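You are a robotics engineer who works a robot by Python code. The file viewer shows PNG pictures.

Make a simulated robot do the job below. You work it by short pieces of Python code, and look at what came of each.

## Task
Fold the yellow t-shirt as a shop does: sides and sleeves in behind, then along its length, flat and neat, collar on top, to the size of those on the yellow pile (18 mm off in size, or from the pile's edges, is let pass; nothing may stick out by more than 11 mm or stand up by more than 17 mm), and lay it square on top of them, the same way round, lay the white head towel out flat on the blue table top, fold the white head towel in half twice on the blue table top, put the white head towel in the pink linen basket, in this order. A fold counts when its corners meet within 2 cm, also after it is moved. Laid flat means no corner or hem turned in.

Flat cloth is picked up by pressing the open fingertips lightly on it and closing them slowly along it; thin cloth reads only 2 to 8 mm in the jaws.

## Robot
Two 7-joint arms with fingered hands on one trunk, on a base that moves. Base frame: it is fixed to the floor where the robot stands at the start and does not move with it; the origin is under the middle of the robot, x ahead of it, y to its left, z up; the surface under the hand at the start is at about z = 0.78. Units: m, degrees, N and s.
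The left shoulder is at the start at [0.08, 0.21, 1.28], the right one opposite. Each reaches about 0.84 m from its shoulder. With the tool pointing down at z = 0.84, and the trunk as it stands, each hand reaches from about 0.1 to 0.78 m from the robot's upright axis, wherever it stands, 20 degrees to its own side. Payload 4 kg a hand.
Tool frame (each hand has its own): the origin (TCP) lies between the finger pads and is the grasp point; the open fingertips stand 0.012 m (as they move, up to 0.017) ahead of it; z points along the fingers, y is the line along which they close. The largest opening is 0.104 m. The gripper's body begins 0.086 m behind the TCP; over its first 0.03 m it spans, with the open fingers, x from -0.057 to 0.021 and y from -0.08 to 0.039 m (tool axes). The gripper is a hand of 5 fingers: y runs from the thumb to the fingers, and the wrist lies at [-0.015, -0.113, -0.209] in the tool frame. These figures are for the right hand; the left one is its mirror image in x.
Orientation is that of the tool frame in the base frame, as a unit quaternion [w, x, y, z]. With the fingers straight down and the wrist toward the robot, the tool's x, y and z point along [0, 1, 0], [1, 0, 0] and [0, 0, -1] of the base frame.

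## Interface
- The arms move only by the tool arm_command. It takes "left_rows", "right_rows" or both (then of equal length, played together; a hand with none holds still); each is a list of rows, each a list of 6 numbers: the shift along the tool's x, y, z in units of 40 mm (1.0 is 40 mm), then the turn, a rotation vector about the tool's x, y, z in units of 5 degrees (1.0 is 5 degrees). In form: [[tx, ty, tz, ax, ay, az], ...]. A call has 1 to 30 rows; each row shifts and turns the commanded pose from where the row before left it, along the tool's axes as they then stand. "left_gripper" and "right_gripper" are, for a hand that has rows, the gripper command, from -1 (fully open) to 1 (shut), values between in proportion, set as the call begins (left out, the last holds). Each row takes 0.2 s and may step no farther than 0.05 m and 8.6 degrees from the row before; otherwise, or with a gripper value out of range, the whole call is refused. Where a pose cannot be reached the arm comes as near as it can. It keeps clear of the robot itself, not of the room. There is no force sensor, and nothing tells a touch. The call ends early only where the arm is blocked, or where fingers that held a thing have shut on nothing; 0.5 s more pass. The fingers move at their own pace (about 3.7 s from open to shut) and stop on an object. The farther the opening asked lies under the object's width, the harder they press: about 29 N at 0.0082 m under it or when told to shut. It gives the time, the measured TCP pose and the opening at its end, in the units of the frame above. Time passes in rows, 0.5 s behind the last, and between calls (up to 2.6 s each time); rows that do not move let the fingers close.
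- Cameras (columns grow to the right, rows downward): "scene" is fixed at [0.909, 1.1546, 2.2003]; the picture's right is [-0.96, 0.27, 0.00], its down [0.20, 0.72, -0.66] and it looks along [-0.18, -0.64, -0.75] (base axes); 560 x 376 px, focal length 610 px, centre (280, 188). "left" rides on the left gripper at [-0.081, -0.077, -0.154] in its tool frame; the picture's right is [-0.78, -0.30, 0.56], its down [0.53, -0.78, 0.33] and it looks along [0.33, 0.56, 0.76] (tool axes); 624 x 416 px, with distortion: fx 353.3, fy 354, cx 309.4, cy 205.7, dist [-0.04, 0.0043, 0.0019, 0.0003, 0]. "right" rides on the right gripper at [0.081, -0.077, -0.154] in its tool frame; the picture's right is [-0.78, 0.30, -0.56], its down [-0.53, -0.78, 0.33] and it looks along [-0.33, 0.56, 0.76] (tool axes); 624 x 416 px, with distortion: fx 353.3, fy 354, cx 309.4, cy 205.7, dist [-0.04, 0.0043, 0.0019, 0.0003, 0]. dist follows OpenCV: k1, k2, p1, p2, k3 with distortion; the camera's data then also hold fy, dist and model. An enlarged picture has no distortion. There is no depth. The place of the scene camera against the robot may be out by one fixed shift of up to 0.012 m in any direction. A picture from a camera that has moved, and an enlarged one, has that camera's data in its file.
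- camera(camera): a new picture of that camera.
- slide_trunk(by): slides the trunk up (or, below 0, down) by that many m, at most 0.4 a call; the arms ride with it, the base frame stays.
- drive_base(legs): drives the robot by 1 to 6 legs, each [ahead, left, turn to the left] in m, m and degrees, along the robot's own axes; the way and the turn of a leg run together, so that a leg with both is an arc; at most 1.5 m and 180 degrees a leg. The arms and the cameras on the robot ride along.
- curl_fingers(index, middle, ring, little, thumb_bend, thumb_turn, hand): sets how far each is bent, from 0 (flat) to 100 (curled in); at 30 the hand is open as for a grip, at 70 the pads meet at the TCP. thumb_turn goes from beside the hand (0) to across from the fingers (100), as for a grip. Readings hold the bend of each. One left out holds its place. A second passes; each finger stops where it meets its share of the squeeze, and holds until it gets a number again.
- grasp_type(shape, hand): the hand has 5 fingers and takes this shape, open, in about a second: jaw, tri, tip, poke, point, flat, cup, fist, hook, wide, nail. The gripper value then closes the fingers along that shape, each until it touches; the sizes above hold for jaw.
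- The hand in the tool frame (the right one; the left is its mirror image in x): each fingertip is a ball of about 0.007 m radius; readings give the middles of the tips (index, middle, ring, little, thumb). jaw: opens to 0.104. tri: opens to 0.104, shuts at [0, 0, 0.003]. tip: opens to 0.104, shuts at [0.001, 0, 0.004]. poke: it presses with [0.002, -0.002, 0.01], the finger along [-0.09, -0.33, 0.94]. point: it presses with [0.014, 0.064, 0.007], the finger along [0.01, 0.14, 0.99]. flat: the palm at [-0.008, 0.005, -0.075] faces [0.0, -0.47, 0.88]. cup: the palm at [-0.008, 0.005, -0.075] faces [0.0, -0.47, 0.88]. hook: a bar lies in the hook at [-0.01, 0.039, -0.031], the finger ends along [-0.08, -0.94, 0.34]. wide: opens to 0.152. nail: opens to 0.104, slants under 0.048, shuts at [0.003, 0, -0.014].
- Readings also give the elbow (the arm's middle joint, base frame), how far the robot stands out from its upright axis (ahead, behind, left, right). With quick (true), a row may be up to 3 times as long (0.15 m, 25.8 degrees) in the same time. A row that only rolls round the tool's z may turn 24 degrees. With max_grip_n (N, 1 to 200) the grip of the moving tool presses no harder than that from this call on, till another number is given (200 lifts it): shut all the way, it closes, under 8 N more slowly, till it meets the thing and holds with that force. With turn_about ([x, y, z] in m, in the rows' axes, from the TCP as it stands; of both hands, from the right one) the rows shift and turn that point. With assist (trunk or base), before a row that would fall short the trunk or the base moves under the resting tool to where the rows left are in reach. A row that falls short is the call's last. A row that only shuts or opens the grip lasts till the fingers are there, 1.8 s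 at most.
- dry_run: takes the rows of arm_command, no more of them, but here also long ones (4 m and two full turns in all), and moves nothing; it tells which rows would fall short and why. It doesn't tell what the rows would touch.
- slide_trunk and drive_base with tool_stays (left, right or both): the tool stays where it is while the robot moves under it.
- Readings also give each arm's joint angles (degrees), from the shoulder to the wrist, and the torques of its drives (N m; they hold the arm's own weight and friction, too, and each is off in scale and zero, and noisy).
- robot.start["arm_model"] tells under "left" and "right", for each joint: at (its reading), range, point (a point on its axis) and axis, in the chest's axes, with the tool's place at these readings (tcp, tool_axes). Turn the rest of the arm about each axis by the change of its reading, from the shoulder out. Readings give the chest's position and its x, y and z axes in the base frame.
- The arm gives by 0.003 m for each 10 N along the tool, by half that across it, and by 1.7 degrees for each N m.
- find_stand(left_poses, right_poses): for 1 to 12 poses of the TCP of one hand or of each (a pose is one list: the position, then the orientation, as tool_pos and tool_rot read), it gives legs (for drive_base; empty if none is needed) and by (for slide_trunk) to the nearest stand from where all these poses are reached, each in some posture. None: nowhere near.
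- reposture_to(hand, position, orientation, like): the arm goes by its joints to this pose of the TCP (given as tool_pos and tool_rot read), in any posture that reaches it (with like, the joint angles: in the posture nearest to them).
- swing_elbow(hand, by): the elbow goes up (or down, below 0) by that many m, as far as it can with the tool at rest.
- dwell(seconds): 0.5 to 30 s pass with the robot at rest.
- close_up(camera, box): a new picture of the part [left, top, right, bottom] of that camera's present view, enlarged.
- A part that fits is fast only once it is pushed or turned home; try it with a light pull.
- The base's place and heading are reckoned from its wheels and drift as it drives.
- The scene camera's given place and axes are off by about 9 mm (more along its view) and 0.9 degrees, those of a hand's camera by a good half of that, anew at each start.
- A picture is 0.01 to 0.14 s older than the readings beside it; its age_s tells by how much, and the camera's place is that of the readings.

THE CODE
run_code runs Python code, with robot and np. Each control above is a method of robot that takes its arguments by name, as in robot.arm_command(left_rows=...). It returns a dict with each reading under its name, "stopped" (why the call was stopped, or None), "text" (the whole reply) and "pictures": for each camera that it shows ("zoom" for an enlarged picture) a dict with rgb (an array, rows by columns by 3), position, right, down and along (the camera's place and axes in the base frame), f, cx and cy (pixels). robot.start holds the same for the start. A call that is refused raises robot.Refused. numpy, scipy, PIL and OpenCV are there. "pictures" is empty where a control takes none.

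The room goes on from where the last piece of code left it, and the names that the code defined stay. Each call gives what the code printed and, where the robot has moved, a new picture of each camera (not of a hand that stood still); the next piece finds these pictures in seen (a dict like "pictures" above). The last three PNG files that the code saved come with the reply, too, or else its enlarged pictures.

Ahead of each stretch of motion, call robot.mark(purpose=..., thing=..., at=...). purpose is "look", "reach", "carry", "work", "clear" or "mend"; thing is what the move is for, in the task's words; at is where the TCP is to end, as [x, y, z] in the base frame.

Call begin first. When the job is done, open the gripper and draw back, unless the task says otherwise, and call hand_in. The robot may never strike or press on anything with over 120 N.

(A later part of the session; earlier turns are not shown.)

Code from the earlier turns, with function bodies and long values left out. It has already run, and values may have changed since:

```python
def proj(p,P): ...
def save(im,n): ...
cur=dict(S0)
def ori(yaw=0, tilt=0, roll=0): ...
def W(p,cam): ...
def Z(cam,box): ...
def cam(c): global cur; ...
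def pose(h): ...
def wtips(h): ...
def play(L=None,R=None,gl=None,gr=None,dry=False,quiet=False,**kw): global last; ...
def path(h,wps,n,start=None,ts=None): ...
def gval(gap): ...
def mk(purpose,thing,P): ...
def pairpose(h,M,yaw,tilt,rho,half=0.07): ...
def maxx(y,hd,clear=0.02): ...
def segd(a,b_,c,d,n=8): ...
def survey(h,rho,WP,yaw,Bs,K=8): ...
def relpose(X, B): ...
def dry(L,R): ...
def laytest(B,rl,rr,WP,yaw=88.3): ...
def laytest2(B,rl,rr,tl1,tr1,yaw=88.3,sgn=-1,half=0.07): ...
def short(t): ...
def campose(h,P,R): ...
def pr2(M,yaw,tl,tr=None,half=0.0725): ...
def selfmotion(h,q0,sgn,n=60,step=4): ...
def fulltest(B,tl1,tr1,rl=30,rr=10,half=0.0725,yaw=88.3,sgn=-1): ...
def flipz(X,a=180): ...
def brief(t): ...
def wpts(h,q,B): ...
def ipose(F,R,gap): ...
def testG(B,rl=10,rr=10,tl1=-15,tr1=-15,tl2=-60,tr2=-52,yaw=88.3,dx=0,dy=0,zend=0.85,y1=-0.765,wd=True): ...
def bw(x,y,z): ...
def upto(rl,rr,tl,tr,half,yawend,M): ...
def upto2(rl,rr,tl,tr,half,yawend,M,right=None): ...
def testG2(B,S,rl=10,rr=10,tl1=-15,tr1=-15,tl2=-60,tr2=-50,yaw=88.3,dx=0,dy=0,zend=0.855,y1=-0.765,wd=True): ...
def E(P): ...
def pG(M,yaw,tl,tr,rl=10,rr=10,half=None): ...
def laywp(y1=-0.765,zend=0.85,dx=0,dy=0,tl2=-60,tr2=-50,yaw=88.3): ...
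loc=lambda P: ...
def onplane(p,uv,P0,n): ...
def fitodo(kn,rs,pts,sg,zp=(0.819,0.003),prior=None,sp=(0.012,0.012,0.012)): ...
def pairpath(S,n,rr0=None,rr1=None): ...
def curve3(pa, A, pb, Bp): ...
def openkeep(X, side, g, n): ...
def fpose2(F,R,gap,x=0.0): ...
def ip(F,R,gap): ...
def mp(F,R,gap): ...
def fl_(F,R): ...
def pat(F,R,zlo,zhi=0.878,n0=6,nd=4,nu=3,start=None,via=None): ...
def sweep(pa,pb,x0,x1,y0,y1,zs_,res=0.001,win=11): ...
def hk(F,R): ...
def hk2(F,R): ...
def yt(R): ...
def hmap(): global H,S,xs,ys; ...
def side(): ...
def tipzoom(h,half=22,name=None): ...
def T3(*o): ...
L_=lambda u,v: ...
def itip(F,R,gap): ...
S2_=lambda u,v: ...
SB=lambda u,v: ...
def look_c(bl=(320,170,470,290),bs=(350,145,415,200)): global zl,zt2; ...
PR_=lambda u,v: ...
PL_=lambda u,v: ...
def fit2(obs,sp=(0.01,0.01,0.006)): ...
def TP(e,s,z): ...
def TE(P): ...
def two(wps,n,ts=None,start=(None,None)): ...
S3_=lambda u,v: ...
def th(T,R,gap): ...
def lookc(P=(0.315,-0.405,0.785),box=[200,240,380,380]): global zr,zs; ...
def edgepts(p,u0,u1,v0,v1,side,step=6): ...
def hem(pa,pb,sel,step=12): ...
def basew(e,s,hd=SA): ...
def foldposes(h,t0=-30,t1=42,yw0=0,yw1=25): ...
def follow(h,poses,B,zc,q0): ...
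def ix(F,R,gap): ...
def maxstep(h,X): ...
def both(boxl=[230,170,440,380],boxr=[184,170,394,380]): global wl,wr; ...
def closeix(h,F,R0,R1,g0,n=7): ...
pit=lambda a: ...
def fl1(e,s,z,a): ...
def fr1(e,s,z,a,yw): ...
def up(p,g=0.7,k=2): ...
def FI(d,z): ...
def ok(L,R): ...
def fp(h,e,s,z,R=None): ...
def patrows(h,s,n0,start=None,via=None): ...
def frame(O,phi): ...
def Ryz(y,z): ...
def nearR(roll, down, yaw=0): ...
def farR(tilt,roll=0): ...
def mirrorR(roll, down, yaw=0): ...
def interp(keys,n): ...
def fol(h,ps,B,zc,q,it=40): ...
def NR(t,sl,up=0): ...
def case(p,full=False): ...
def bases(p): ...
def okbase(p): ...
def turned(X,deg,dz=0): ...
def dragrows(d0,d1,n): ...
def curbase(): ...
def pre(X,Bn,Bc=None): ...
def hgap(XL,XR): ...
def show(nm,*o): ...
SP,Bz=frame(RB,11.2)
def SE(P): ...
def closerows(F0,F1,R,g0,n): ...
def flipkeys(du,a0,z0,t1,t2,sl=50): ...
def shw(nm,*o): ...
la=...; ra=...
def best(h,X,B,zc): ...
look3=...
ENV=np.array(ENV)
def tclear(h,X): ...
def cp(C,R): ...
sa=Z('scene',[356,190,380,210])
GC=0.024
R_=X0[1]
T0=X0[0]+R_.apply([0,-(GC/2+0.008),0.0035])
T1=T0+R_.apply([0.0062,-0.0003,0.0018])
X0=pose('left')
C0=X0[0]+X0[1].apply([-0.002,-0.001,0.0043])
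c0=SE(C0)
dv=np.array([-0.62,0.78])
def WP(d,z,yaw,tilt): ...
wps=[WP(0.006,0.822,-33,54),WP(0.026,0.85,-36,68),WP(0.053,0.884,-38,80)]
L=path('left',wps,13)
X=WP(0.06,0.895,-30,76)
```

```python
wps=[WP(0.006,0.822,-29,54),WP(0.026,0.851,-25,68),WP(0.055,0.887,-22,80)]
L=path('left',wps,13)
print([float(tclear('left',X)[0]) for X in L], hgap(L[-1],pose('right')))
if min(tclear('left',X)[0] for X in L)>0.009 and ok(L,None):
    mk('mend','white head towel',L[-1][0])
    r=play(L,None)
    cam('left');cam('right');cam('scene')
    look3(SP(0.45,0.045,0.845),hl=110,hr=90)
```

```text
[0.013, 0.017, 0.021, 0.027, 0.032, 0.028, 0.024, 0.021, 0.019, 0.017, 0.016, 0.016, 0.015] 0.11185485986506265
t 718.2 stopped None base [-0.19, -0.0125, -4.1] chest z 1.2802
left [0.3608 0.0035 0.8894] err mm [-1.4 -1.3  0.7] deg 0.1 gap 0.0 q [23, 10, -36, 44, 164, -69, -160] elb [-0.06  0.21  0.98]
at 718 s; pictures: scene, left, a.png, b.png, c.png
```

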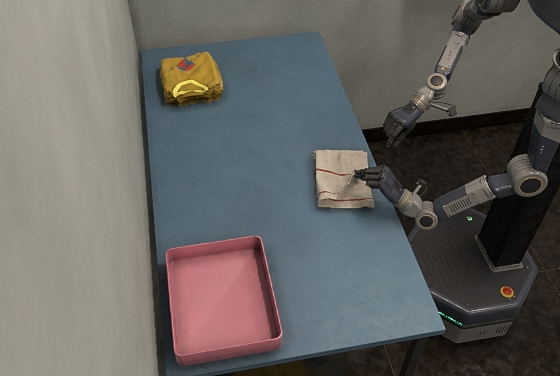

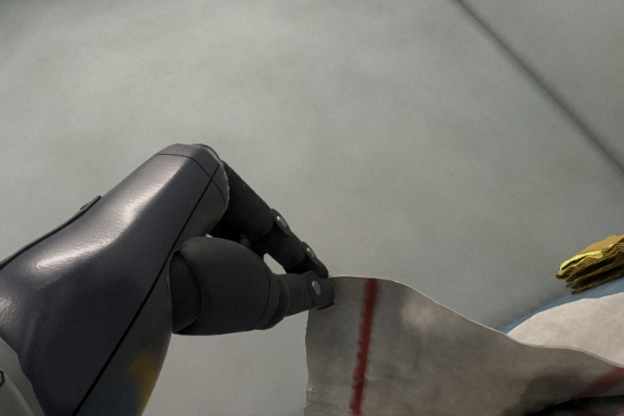

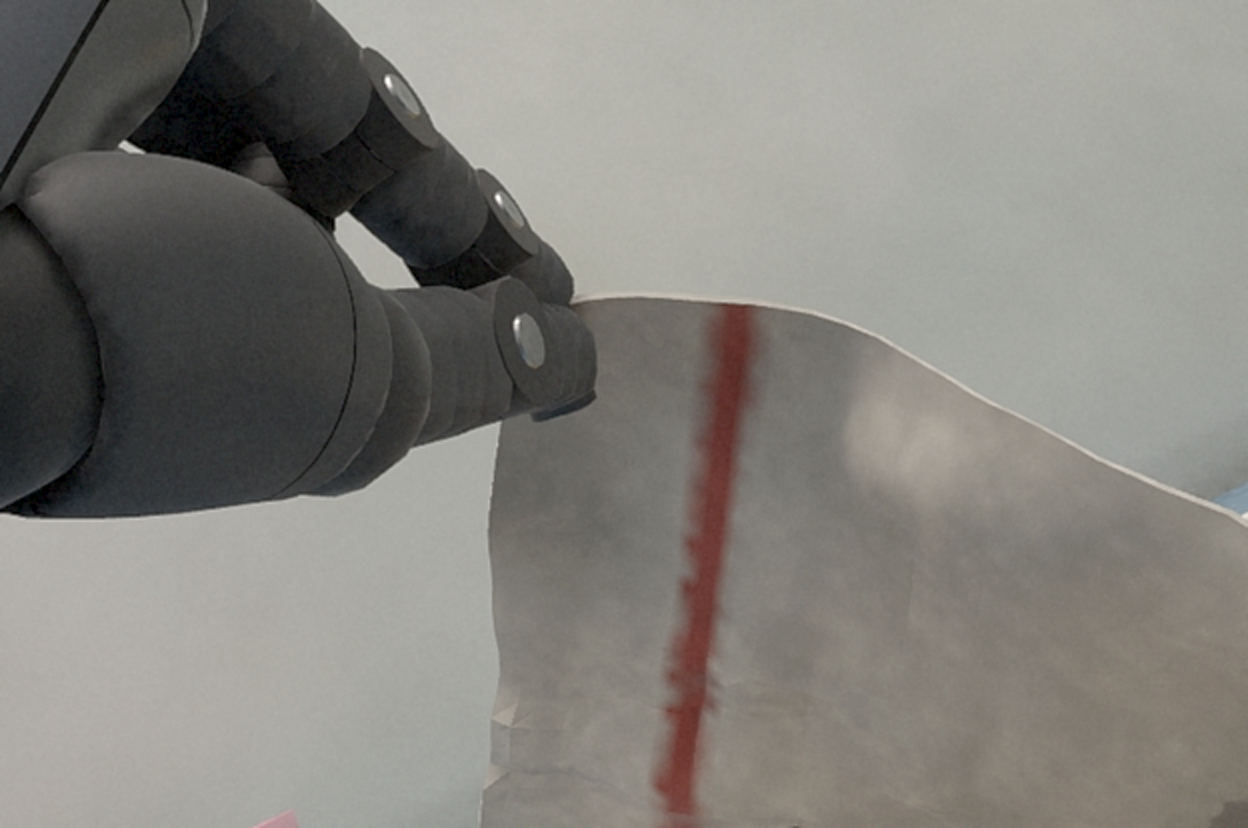

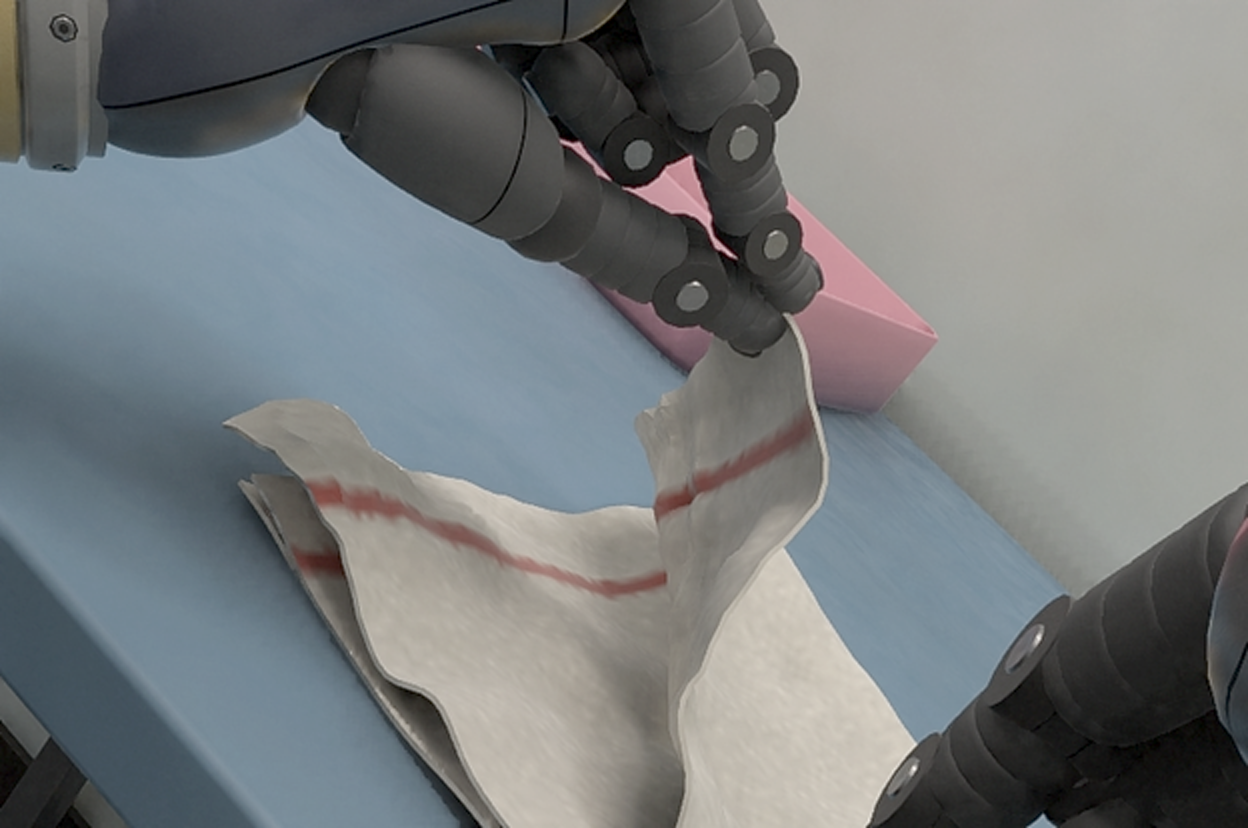

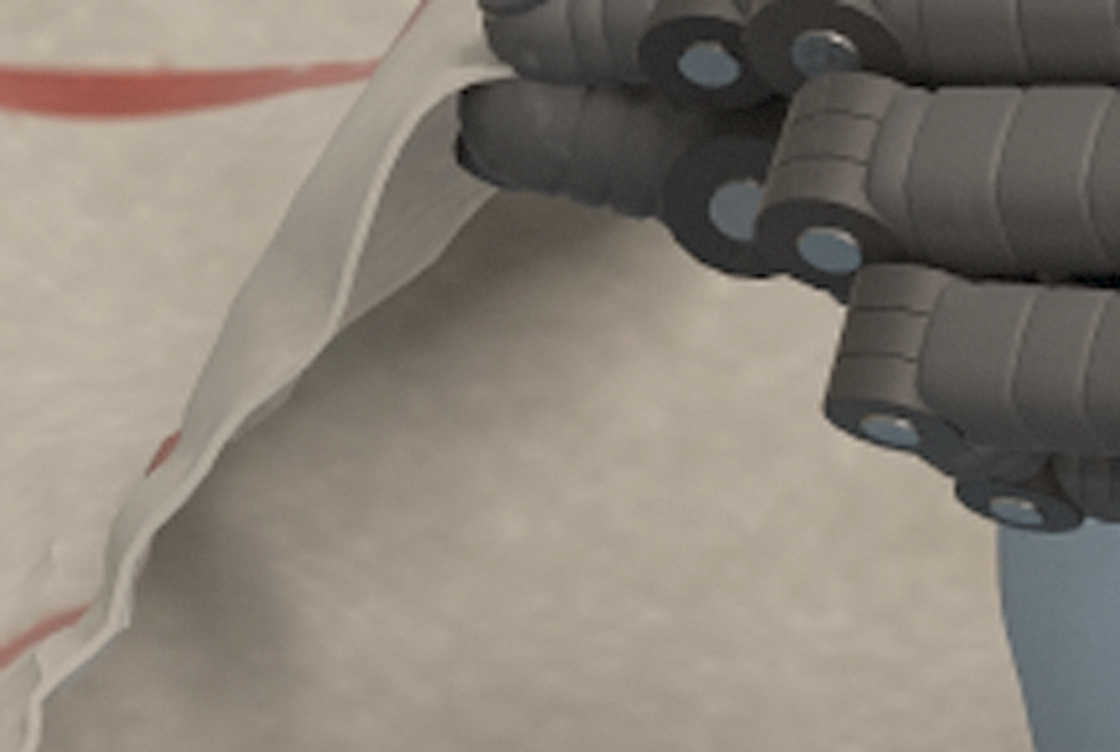

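```python
pk=Z('scene',[295,140,395,220]); save(up(pk,0.65),'a.png')
ra2=Z('right',[0,0,624,416]); 
u=proj(W(cur['right'],'right'),SP(0.485,0.005,0.795)); print(u)
rb=Z('right',[u[0]-60,u[1]-40,u[0]+60,u[1]+40]); save(up(rb,0.65),'b.png')
u=proj(W(cur['scene'],'scene'),SP(0.48,0.04,0.795))
sb=Z('scene',[u[0]-27,u[1]-18,u[0]+27,u[1]+18]); save(up(sb,0.65),'c.png')
```

```text
[201.67732517 140.91078123]
at 718 s; pictures: a.png, b.png, c.png
```

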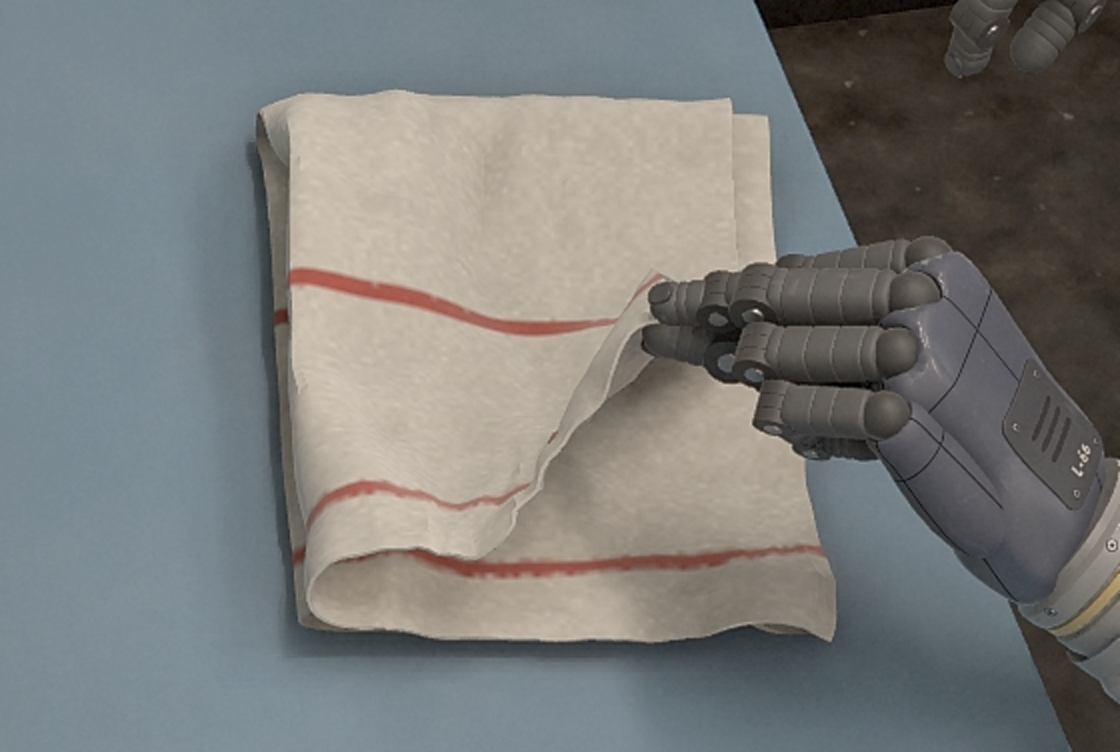

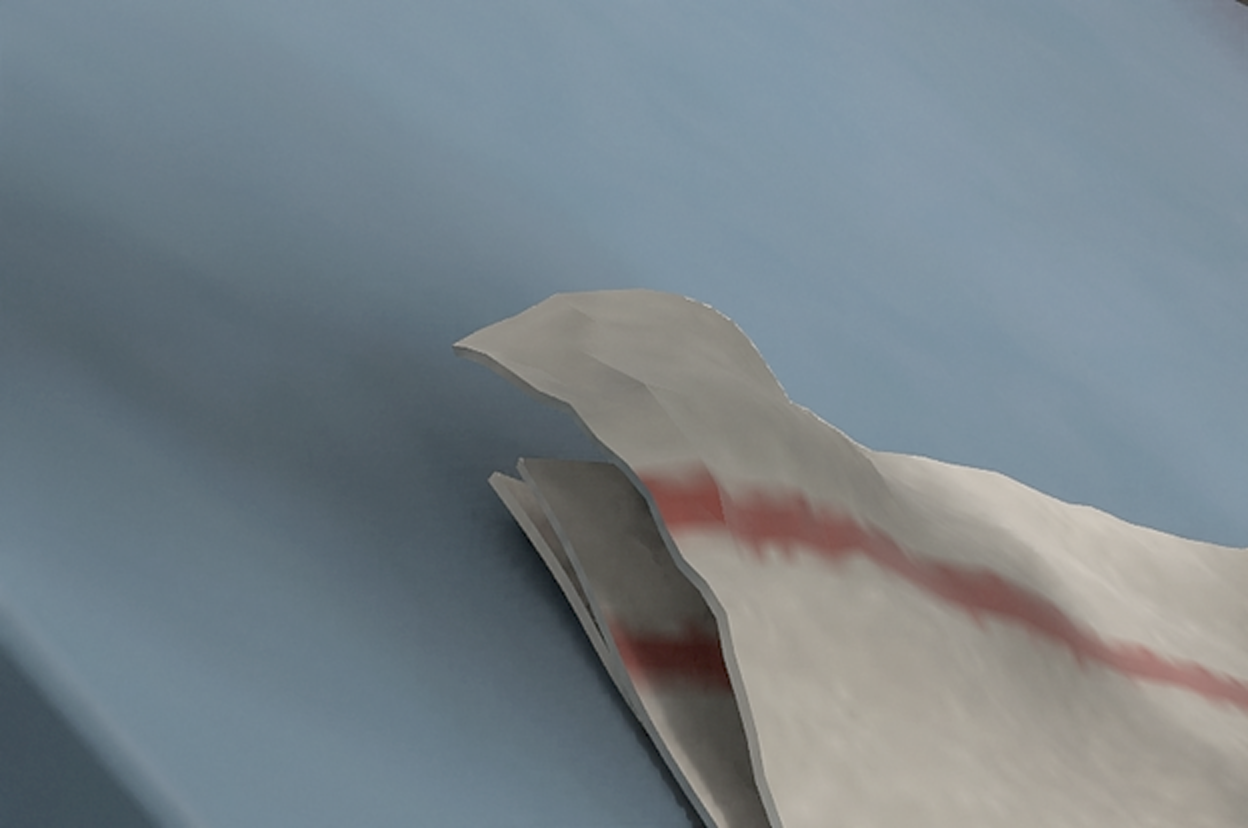

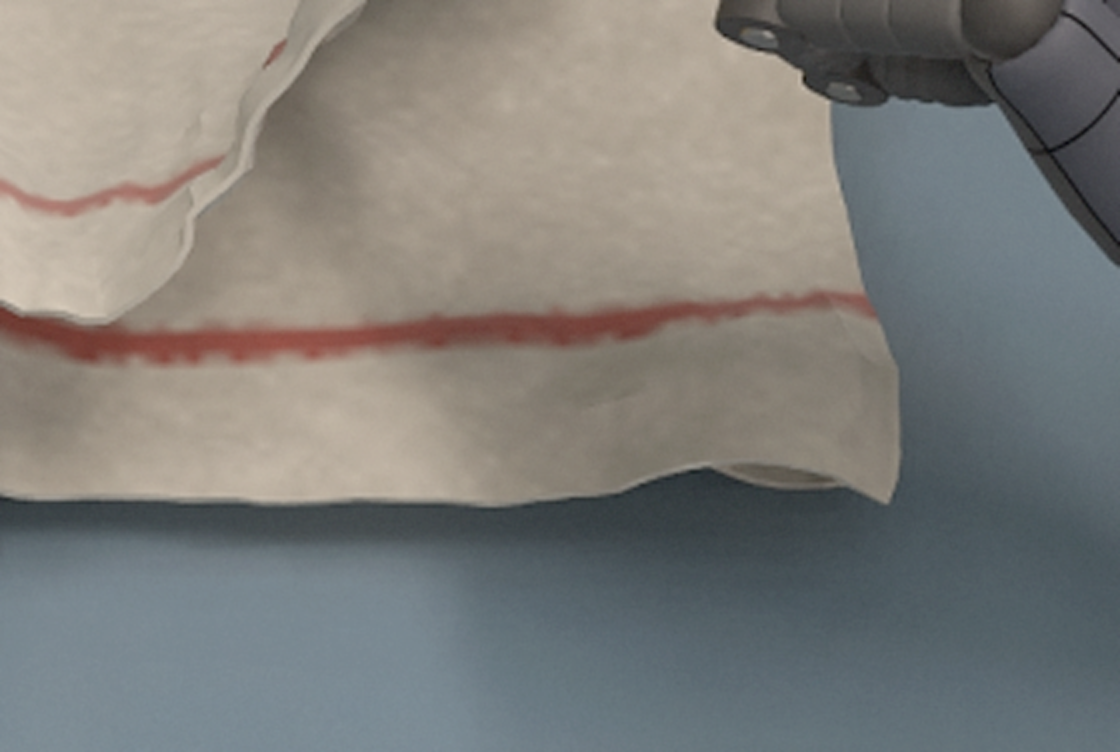

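```python
shw('RI',(rb,(455,346)),(sb,(890,503)))
def WQ(a,b,z,yaw,tilt): return cp(SP(a,b,z),Bz*ori(yaw,tilt,0))
wps=[WQ(0.463,0.033,0.868,-23,78),WQ(0.479,0.010,0.842,-24,74),WQ(0.488,-0.001,0.822,-25,71)]
L=path('left',wps,12)
print([float(tclear('left',X)[0]) for X in L], min(hgap(X,pose('right')) for X in L))
if min(tclear('left',X)[0] for X in L)>0.009 and ok(L,None):
    mk('mend','white head towel',L[-1][0])
    r=play(L,None)
    cam('left');cam('right');cam('scene')
    look3(SP(0.475,0.01,0.805),hl=75,hr=50)
    pk=Z('scene',[295,140,395,220]); save(up(pk,0.65),'c.png')
```

```text
RI [ 0.4985 -0.007   0.7913] [0. 0.]
[0.014, 0.013, 0.012, 0.01, 0.01, 0.012, 0.013, 0.015, 0.012, 0.008, 0.005, 0.003] 0.11585674624951044
at 718 s; pictures: none, as the robot has not moved
```

```python
wps=[WQ(0.463,0.033,0.868,-22,77),WQ(0.479,0.010,0.842,-22,73),WQ(0.488,-0.001,0.822,-22,68.5)]
L=path('left',wps,12)
print([float(tclear('left',X)[0]) for X in L], min(hgap(X,pose('right')) for X in L))
if min(tclear('left',X)[0] for X in L)>0.008 and ok(L,None):
    mk('mend','white head towel',L[-1][0])
    r=play(L,None)
    cam('left');cam('right');cam('scene')
    look3(SP(0.475,0.01,0.805),hl=75,hr=50)
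    pk=Z('scene',[295,140,395,220]); save(up(pk,0.65),'c.png')
```

```text
[0.015, 0.014, 0.014, 0.014, 0.015, 0.016, 0.018, 0.018, 0.015, 0.013, 0.011, 0.01] 0.1153696675788476
t 721.1 stopped None base [-0.19, -0.0125, -4.1] chest z 1.2797
left [0.3186 0.0585 0.8254] err mm [-0.7 -1.2  0.9] deg 0.3 gap 0.0 q [34, 2, -25, 47, 137, -70, -147] elb [-0.1   0.19  0.98]
at 721 s; pictures: scene, left, a.png, b.png, c.png
```

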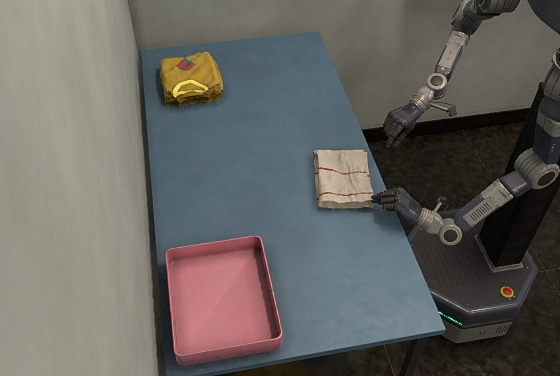

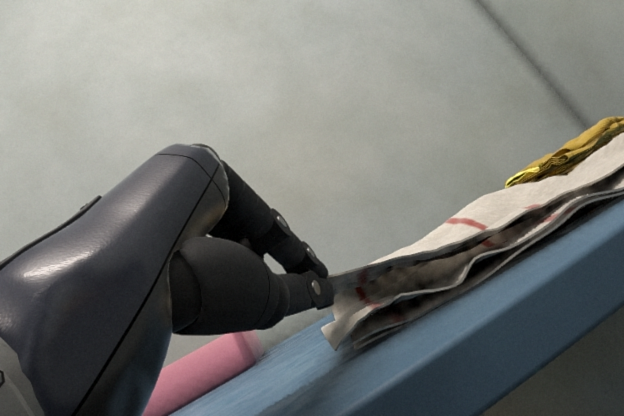

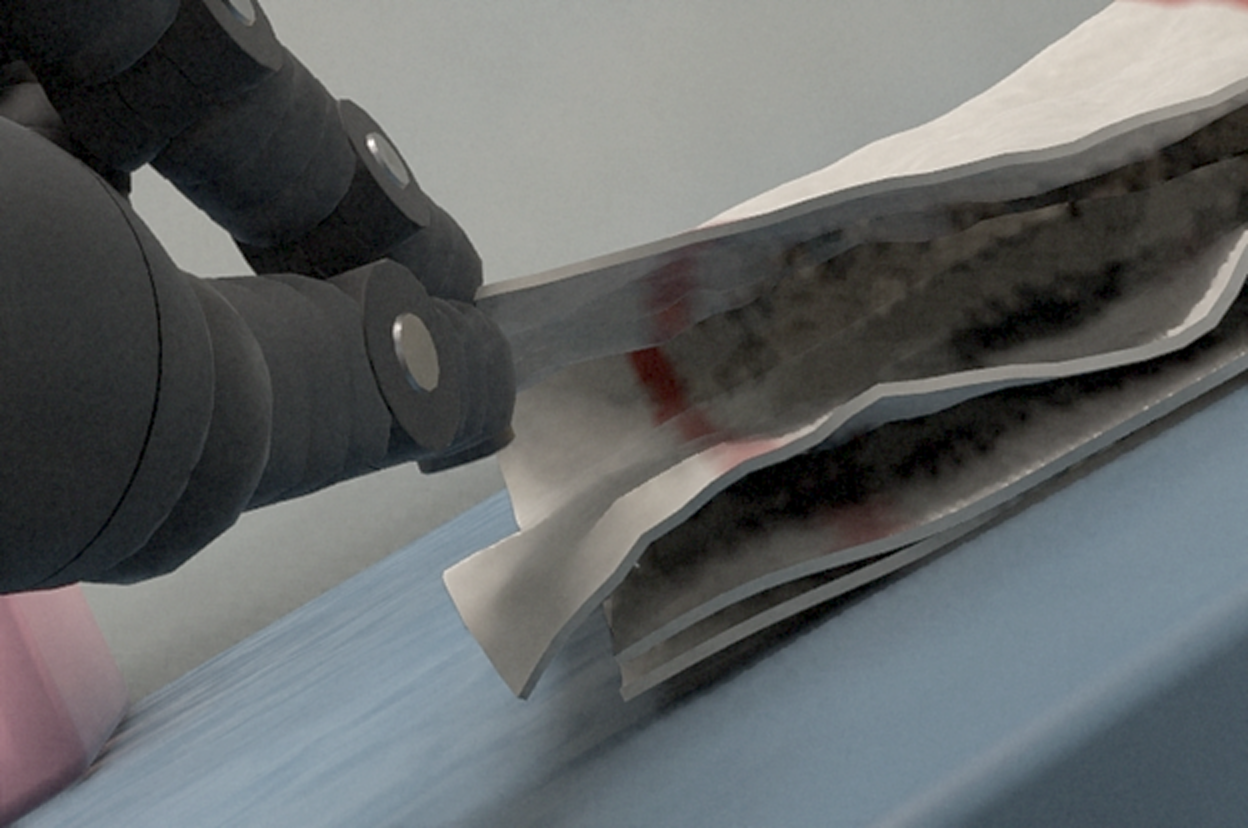

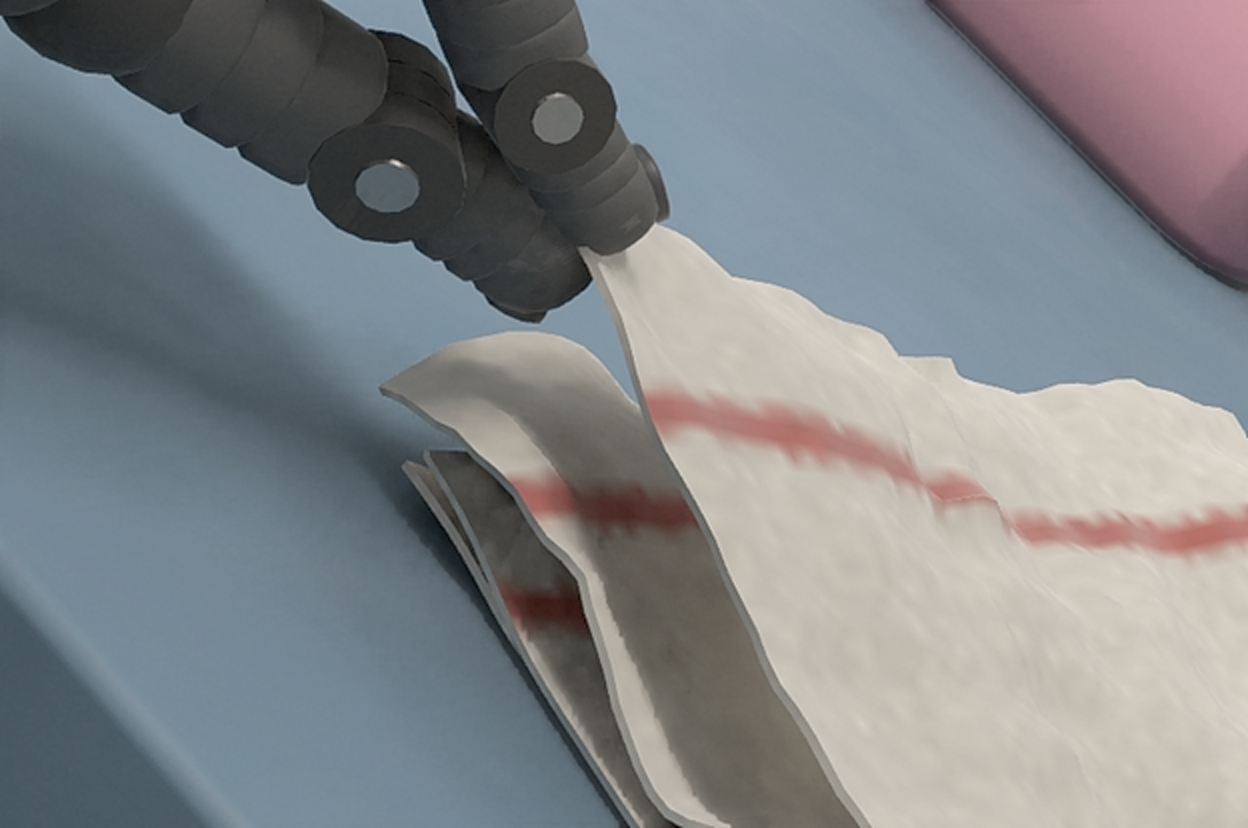

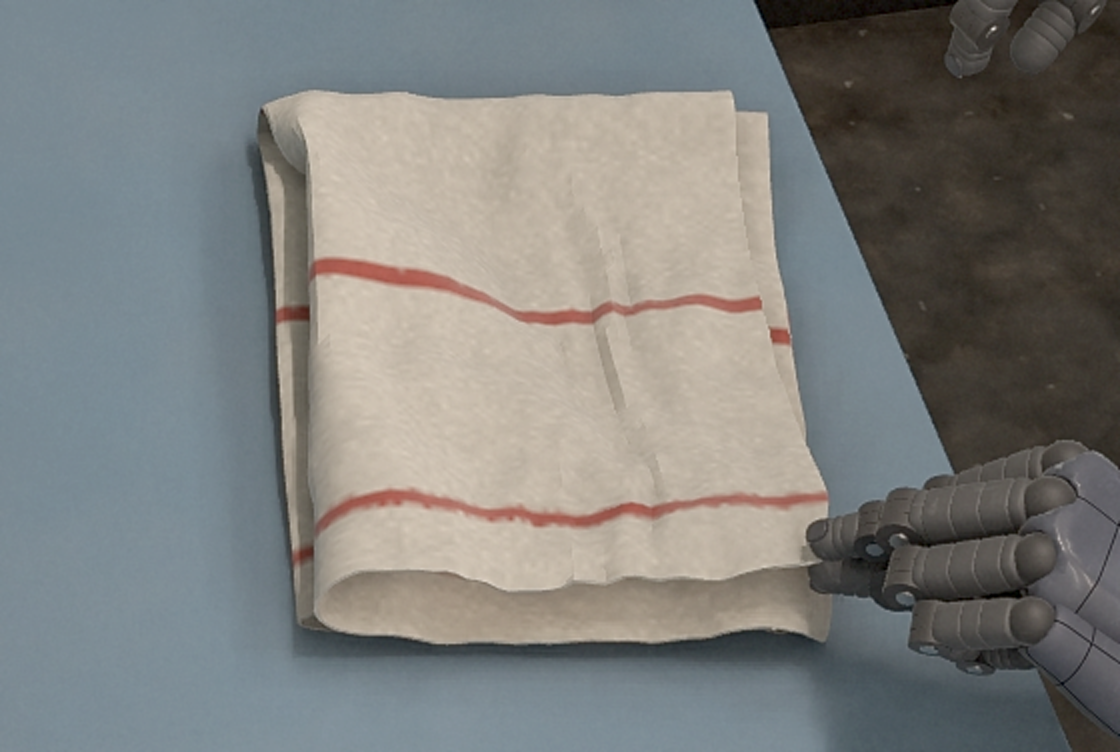

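```python
X0=pose('left'); R_=X0[1]
L=openkeep(X0,-1,0.020,3)
E=L[-1]
out=(SP(0.012,-0.03,0)-SP(0,0,0))
L+=path('left',[(E[0]+out*0.55+[0,0,-0.002],Bz*ori(-22,66,0)),(E[0]+out*1.15+[0,0,0.004],Bz*ori(-24,58,0))],6,start=E)
print([float(tclear('left',X)[0]) for X in L])
if ok(L,None):
    mk('clear','white head towel',L[-1][0])
    r=play(L,None,gl=gval(0.020))
    cam('left');cam('right');cam('scene')
    look3(SP(0.48,0.005,0.798),hl=55,hr=35)
```

```text
[0.014, 0.016, 0.018, 0.02, 0.023, 0.026, 0.03, 0.034, 0.037]
t 723.4 stopped None base [-0.19, -0.0125, -4.1] chest z 1.2797
left [0.2912 0.0787 0.8383] err mm [-1.1 -0.8  0.5] deg 0.3 gap 0.0216 q [39, -8, -15, 68, 110, -65, -127] elb [-0.14  0.16  0.98]
at 723 s; pictures: scene, left, a.png, b.png, c.png
```

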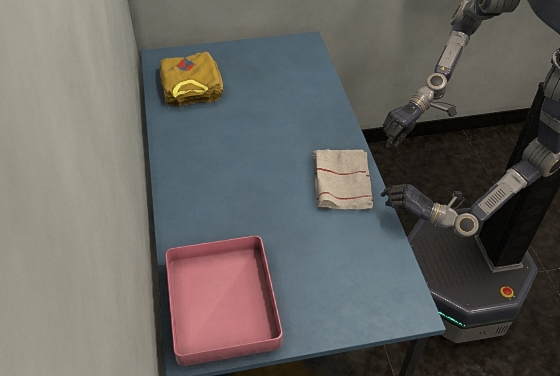

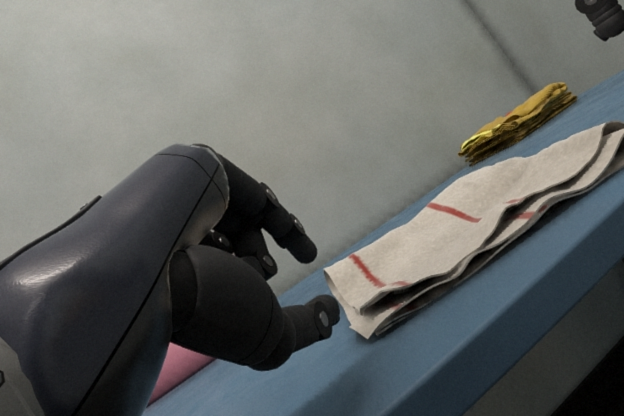

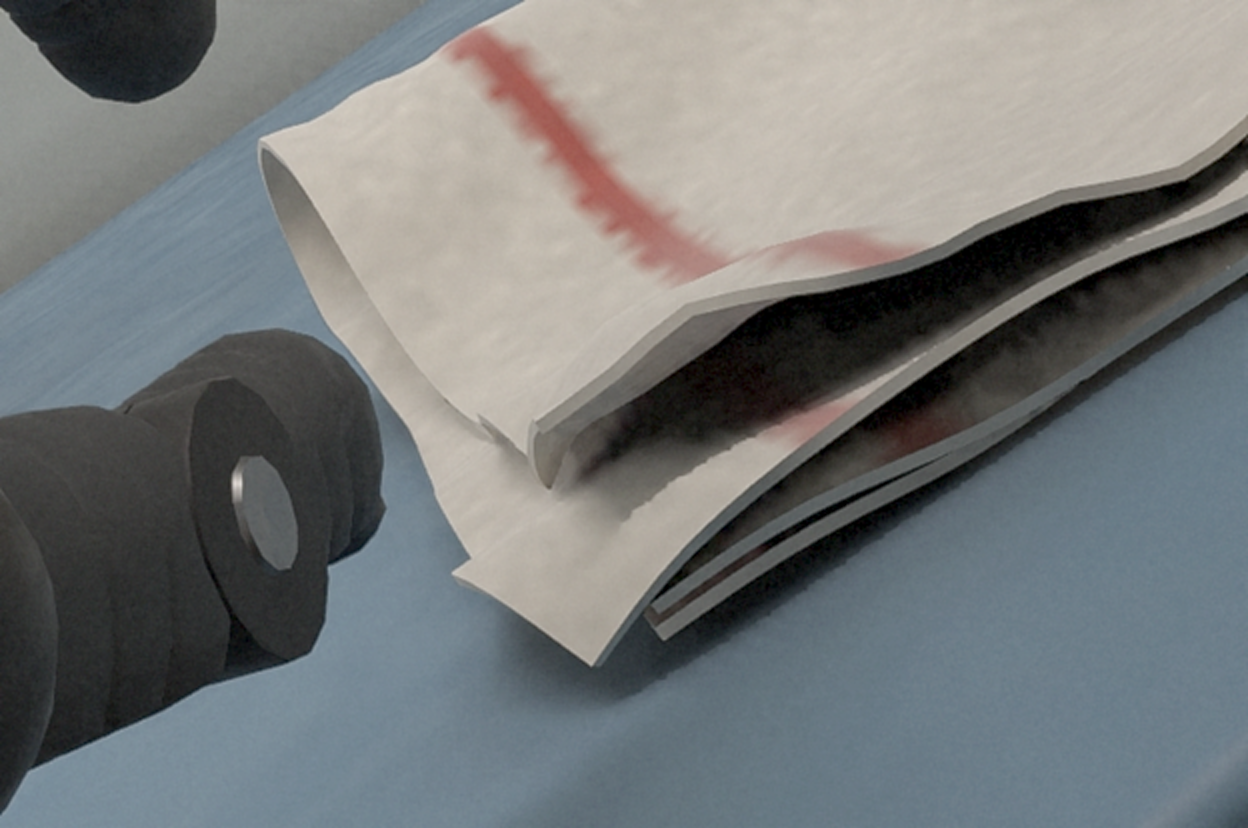

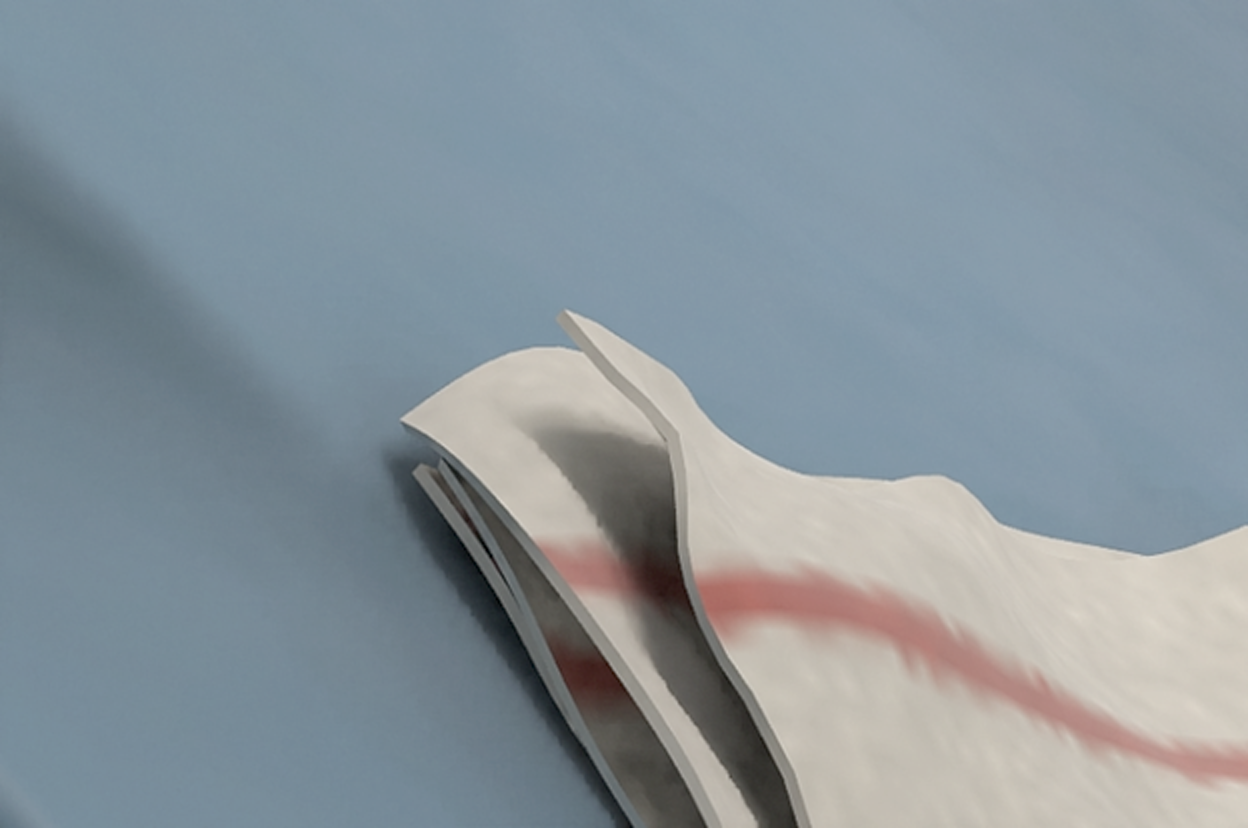

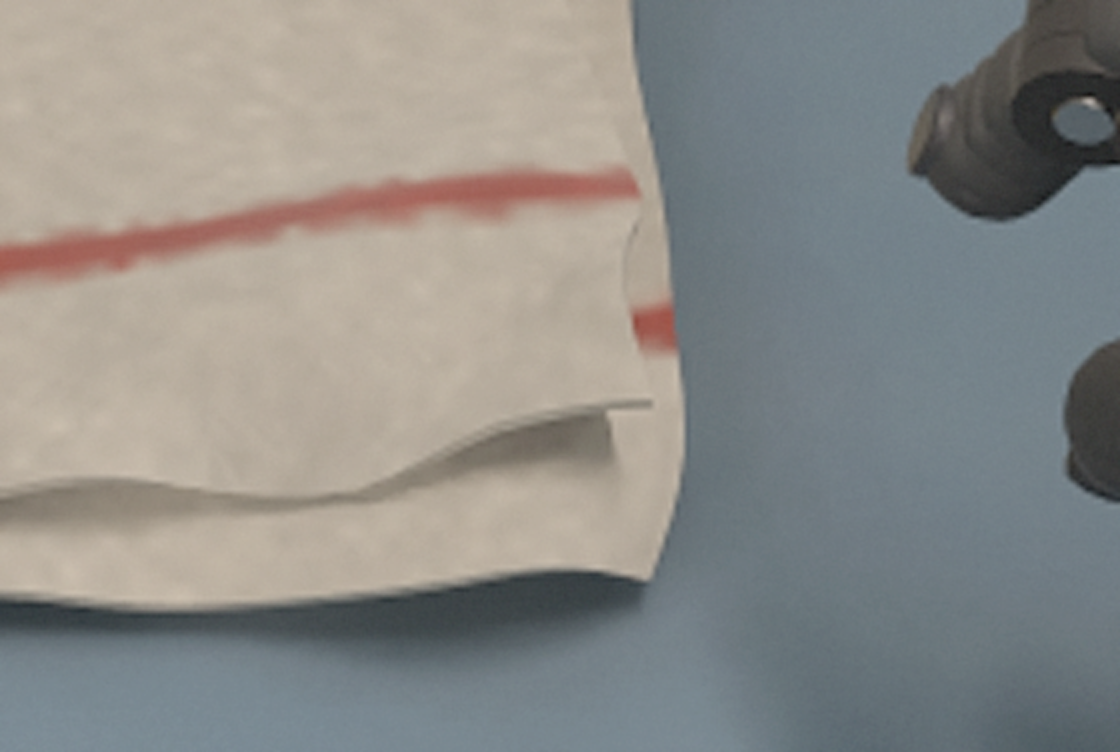

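```python
a=shw('RO',(la,(537,424)),(ra,(563,315)),(sa,(652,403)))
b=shw('RI',(la,(596,665)),(ra,(403,421)),(sa,(652,580)))
c=shw('LT',(la,(657,608)),(ra,(441,461)))
d=shw('LB',(la,(665,638)),(ra,(418,468)))
P4=np.array([a,b,c,d]); print((np.linalg.norm(P4[:,None]-P4[None],axis=2)*1000).round(1)); print((np.linalg.norm(P4[:,None,:2]-P4[None,:,:2],axis=2)*1000).round(1))
shw('RO side bend',(la,(690,310)),(ra,(672,437)),(sa,(622,265)))
shw('RO side stripe',(la,(915,255)),(ra,(700,600)),(sa,(636,185)))
shw('RO hem foot',(la,(550,488)),(sa,(345,497)))
shw('RI hump',(la,(455,573)),(ra,(545,347)))
pk=Z('scene',[295,140,395,220]); save(up(pk,0.65),'c.png')
```

```text
RO [ 0.4874 -0.0008  0.8028] [0.  0.1 0.1]
RI [ 0.4944 -0.0023  0.7845] [0.2 0.2 0.1]
LT [ 0.4875 -0.0032  0.7857] [0.2 0.2]
LB [ 0.4885 -0.0041  0.7838] [0.4 0.4]
[[ 0.  19.6 17.3 19.3]
 [19.6  0.   7.   6.2]
 [17.3  7.   0.   2.3]
 [19.3  6.2  2.3  0. ]]
[[0.  7.1 2.4 3.4]
 [7.1 0.  6.9 6.2]
 [2.4 6.9 0.  1.3]
 [3.4 6.2 1.3 0. ]]
RO side bend [0.4708 0.0003 0.8035] [0.4 0.4 0.7]
RO side stripe [ 0.4542 -0.0038  0.798 ] [1.2 1.3 0.8]
RO hem foot [0.4885 0.0281 0.7901] [0.2 0.2]
RI hump [0.4999 0.0121 0.7925] [0.6 0.6]
at 723 s; pictures: c.png
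```

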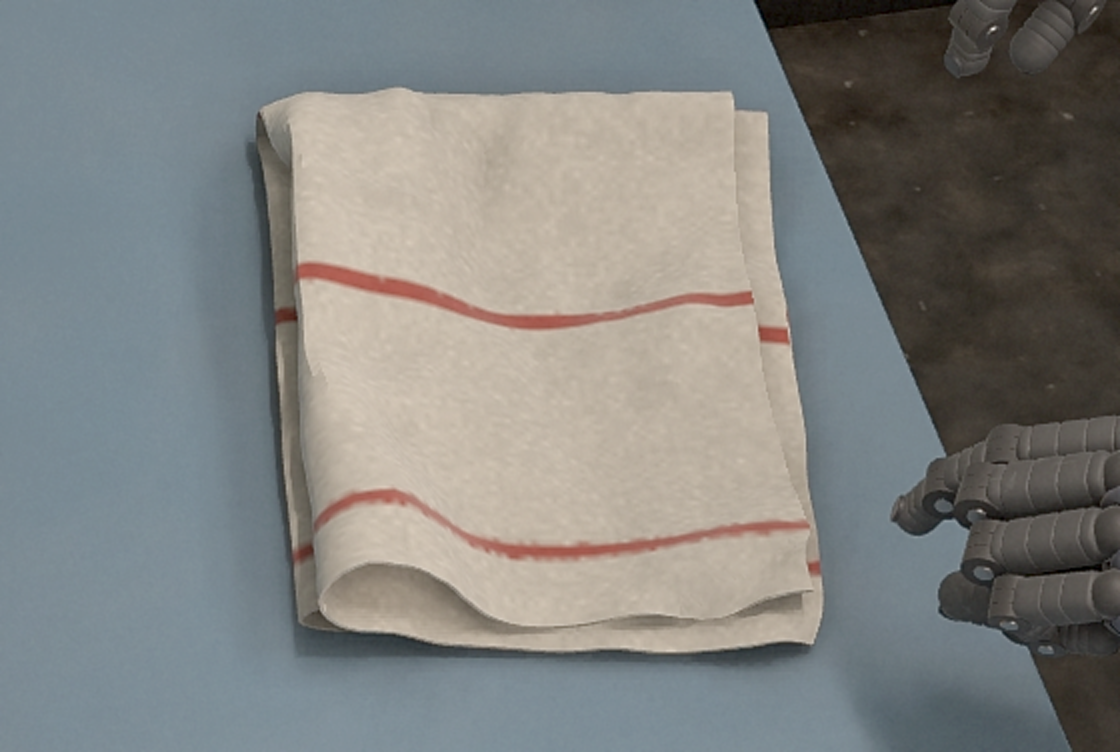

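```python
T_=np.array([0.4874,-0.0008]); off=np.array([0.0018,0.0013,-0.0011])
G=0.030
def TH(d,z,tilt=38,yaw=-34): 
    p=T_+dv*d
    return th(SP(p[0]+off[0],p[1]+off[1],z+off[2]),Bz*ori(yaw,tilt,0),G)
L=path('left',[TH(-0.020,0.822,46,-30),TH(-0.0085,0.8135)],7)
L+=[TH(-0.0055,0.809),TH(-0.003,0.8045),TH(-0.0005,0.8008),TH(0.0025,0.7985),TH(0.005,0.7978),TH(0.006,0.7977)]
print(min(tclear('left',X)[0] for X in L))
if ok(L,None):
    mk('mend','white head towel',L[-1][0])
    r=play(L,None,gl=gval(G))
    print(SE(wtips('left')[4]).round(4),SE(wtips('left')[0]).round(4))
    cam('left');cam('right');cam('scene')
    look3(SP(0.48,0.008,0.798),hl=55,hr=35)
```

```text
0.018
t 726.5 stopped None base [-0.19, -0.0125, -4.1] chest z 1.2797
left [0.3355 0.0389 0.8141] err mm [-1.4 -1.   0.6] deg 0.3 gap 0.031 q [29, 4, -21, 69, 86, -51, -100] elb [-0.1   0.2   0.98]
[0.4844 0.0044 0.7977] [0.4644 0.0336 0.8244]
at 726 s; pictures: scene, left, a.png, b.png, c.png
```

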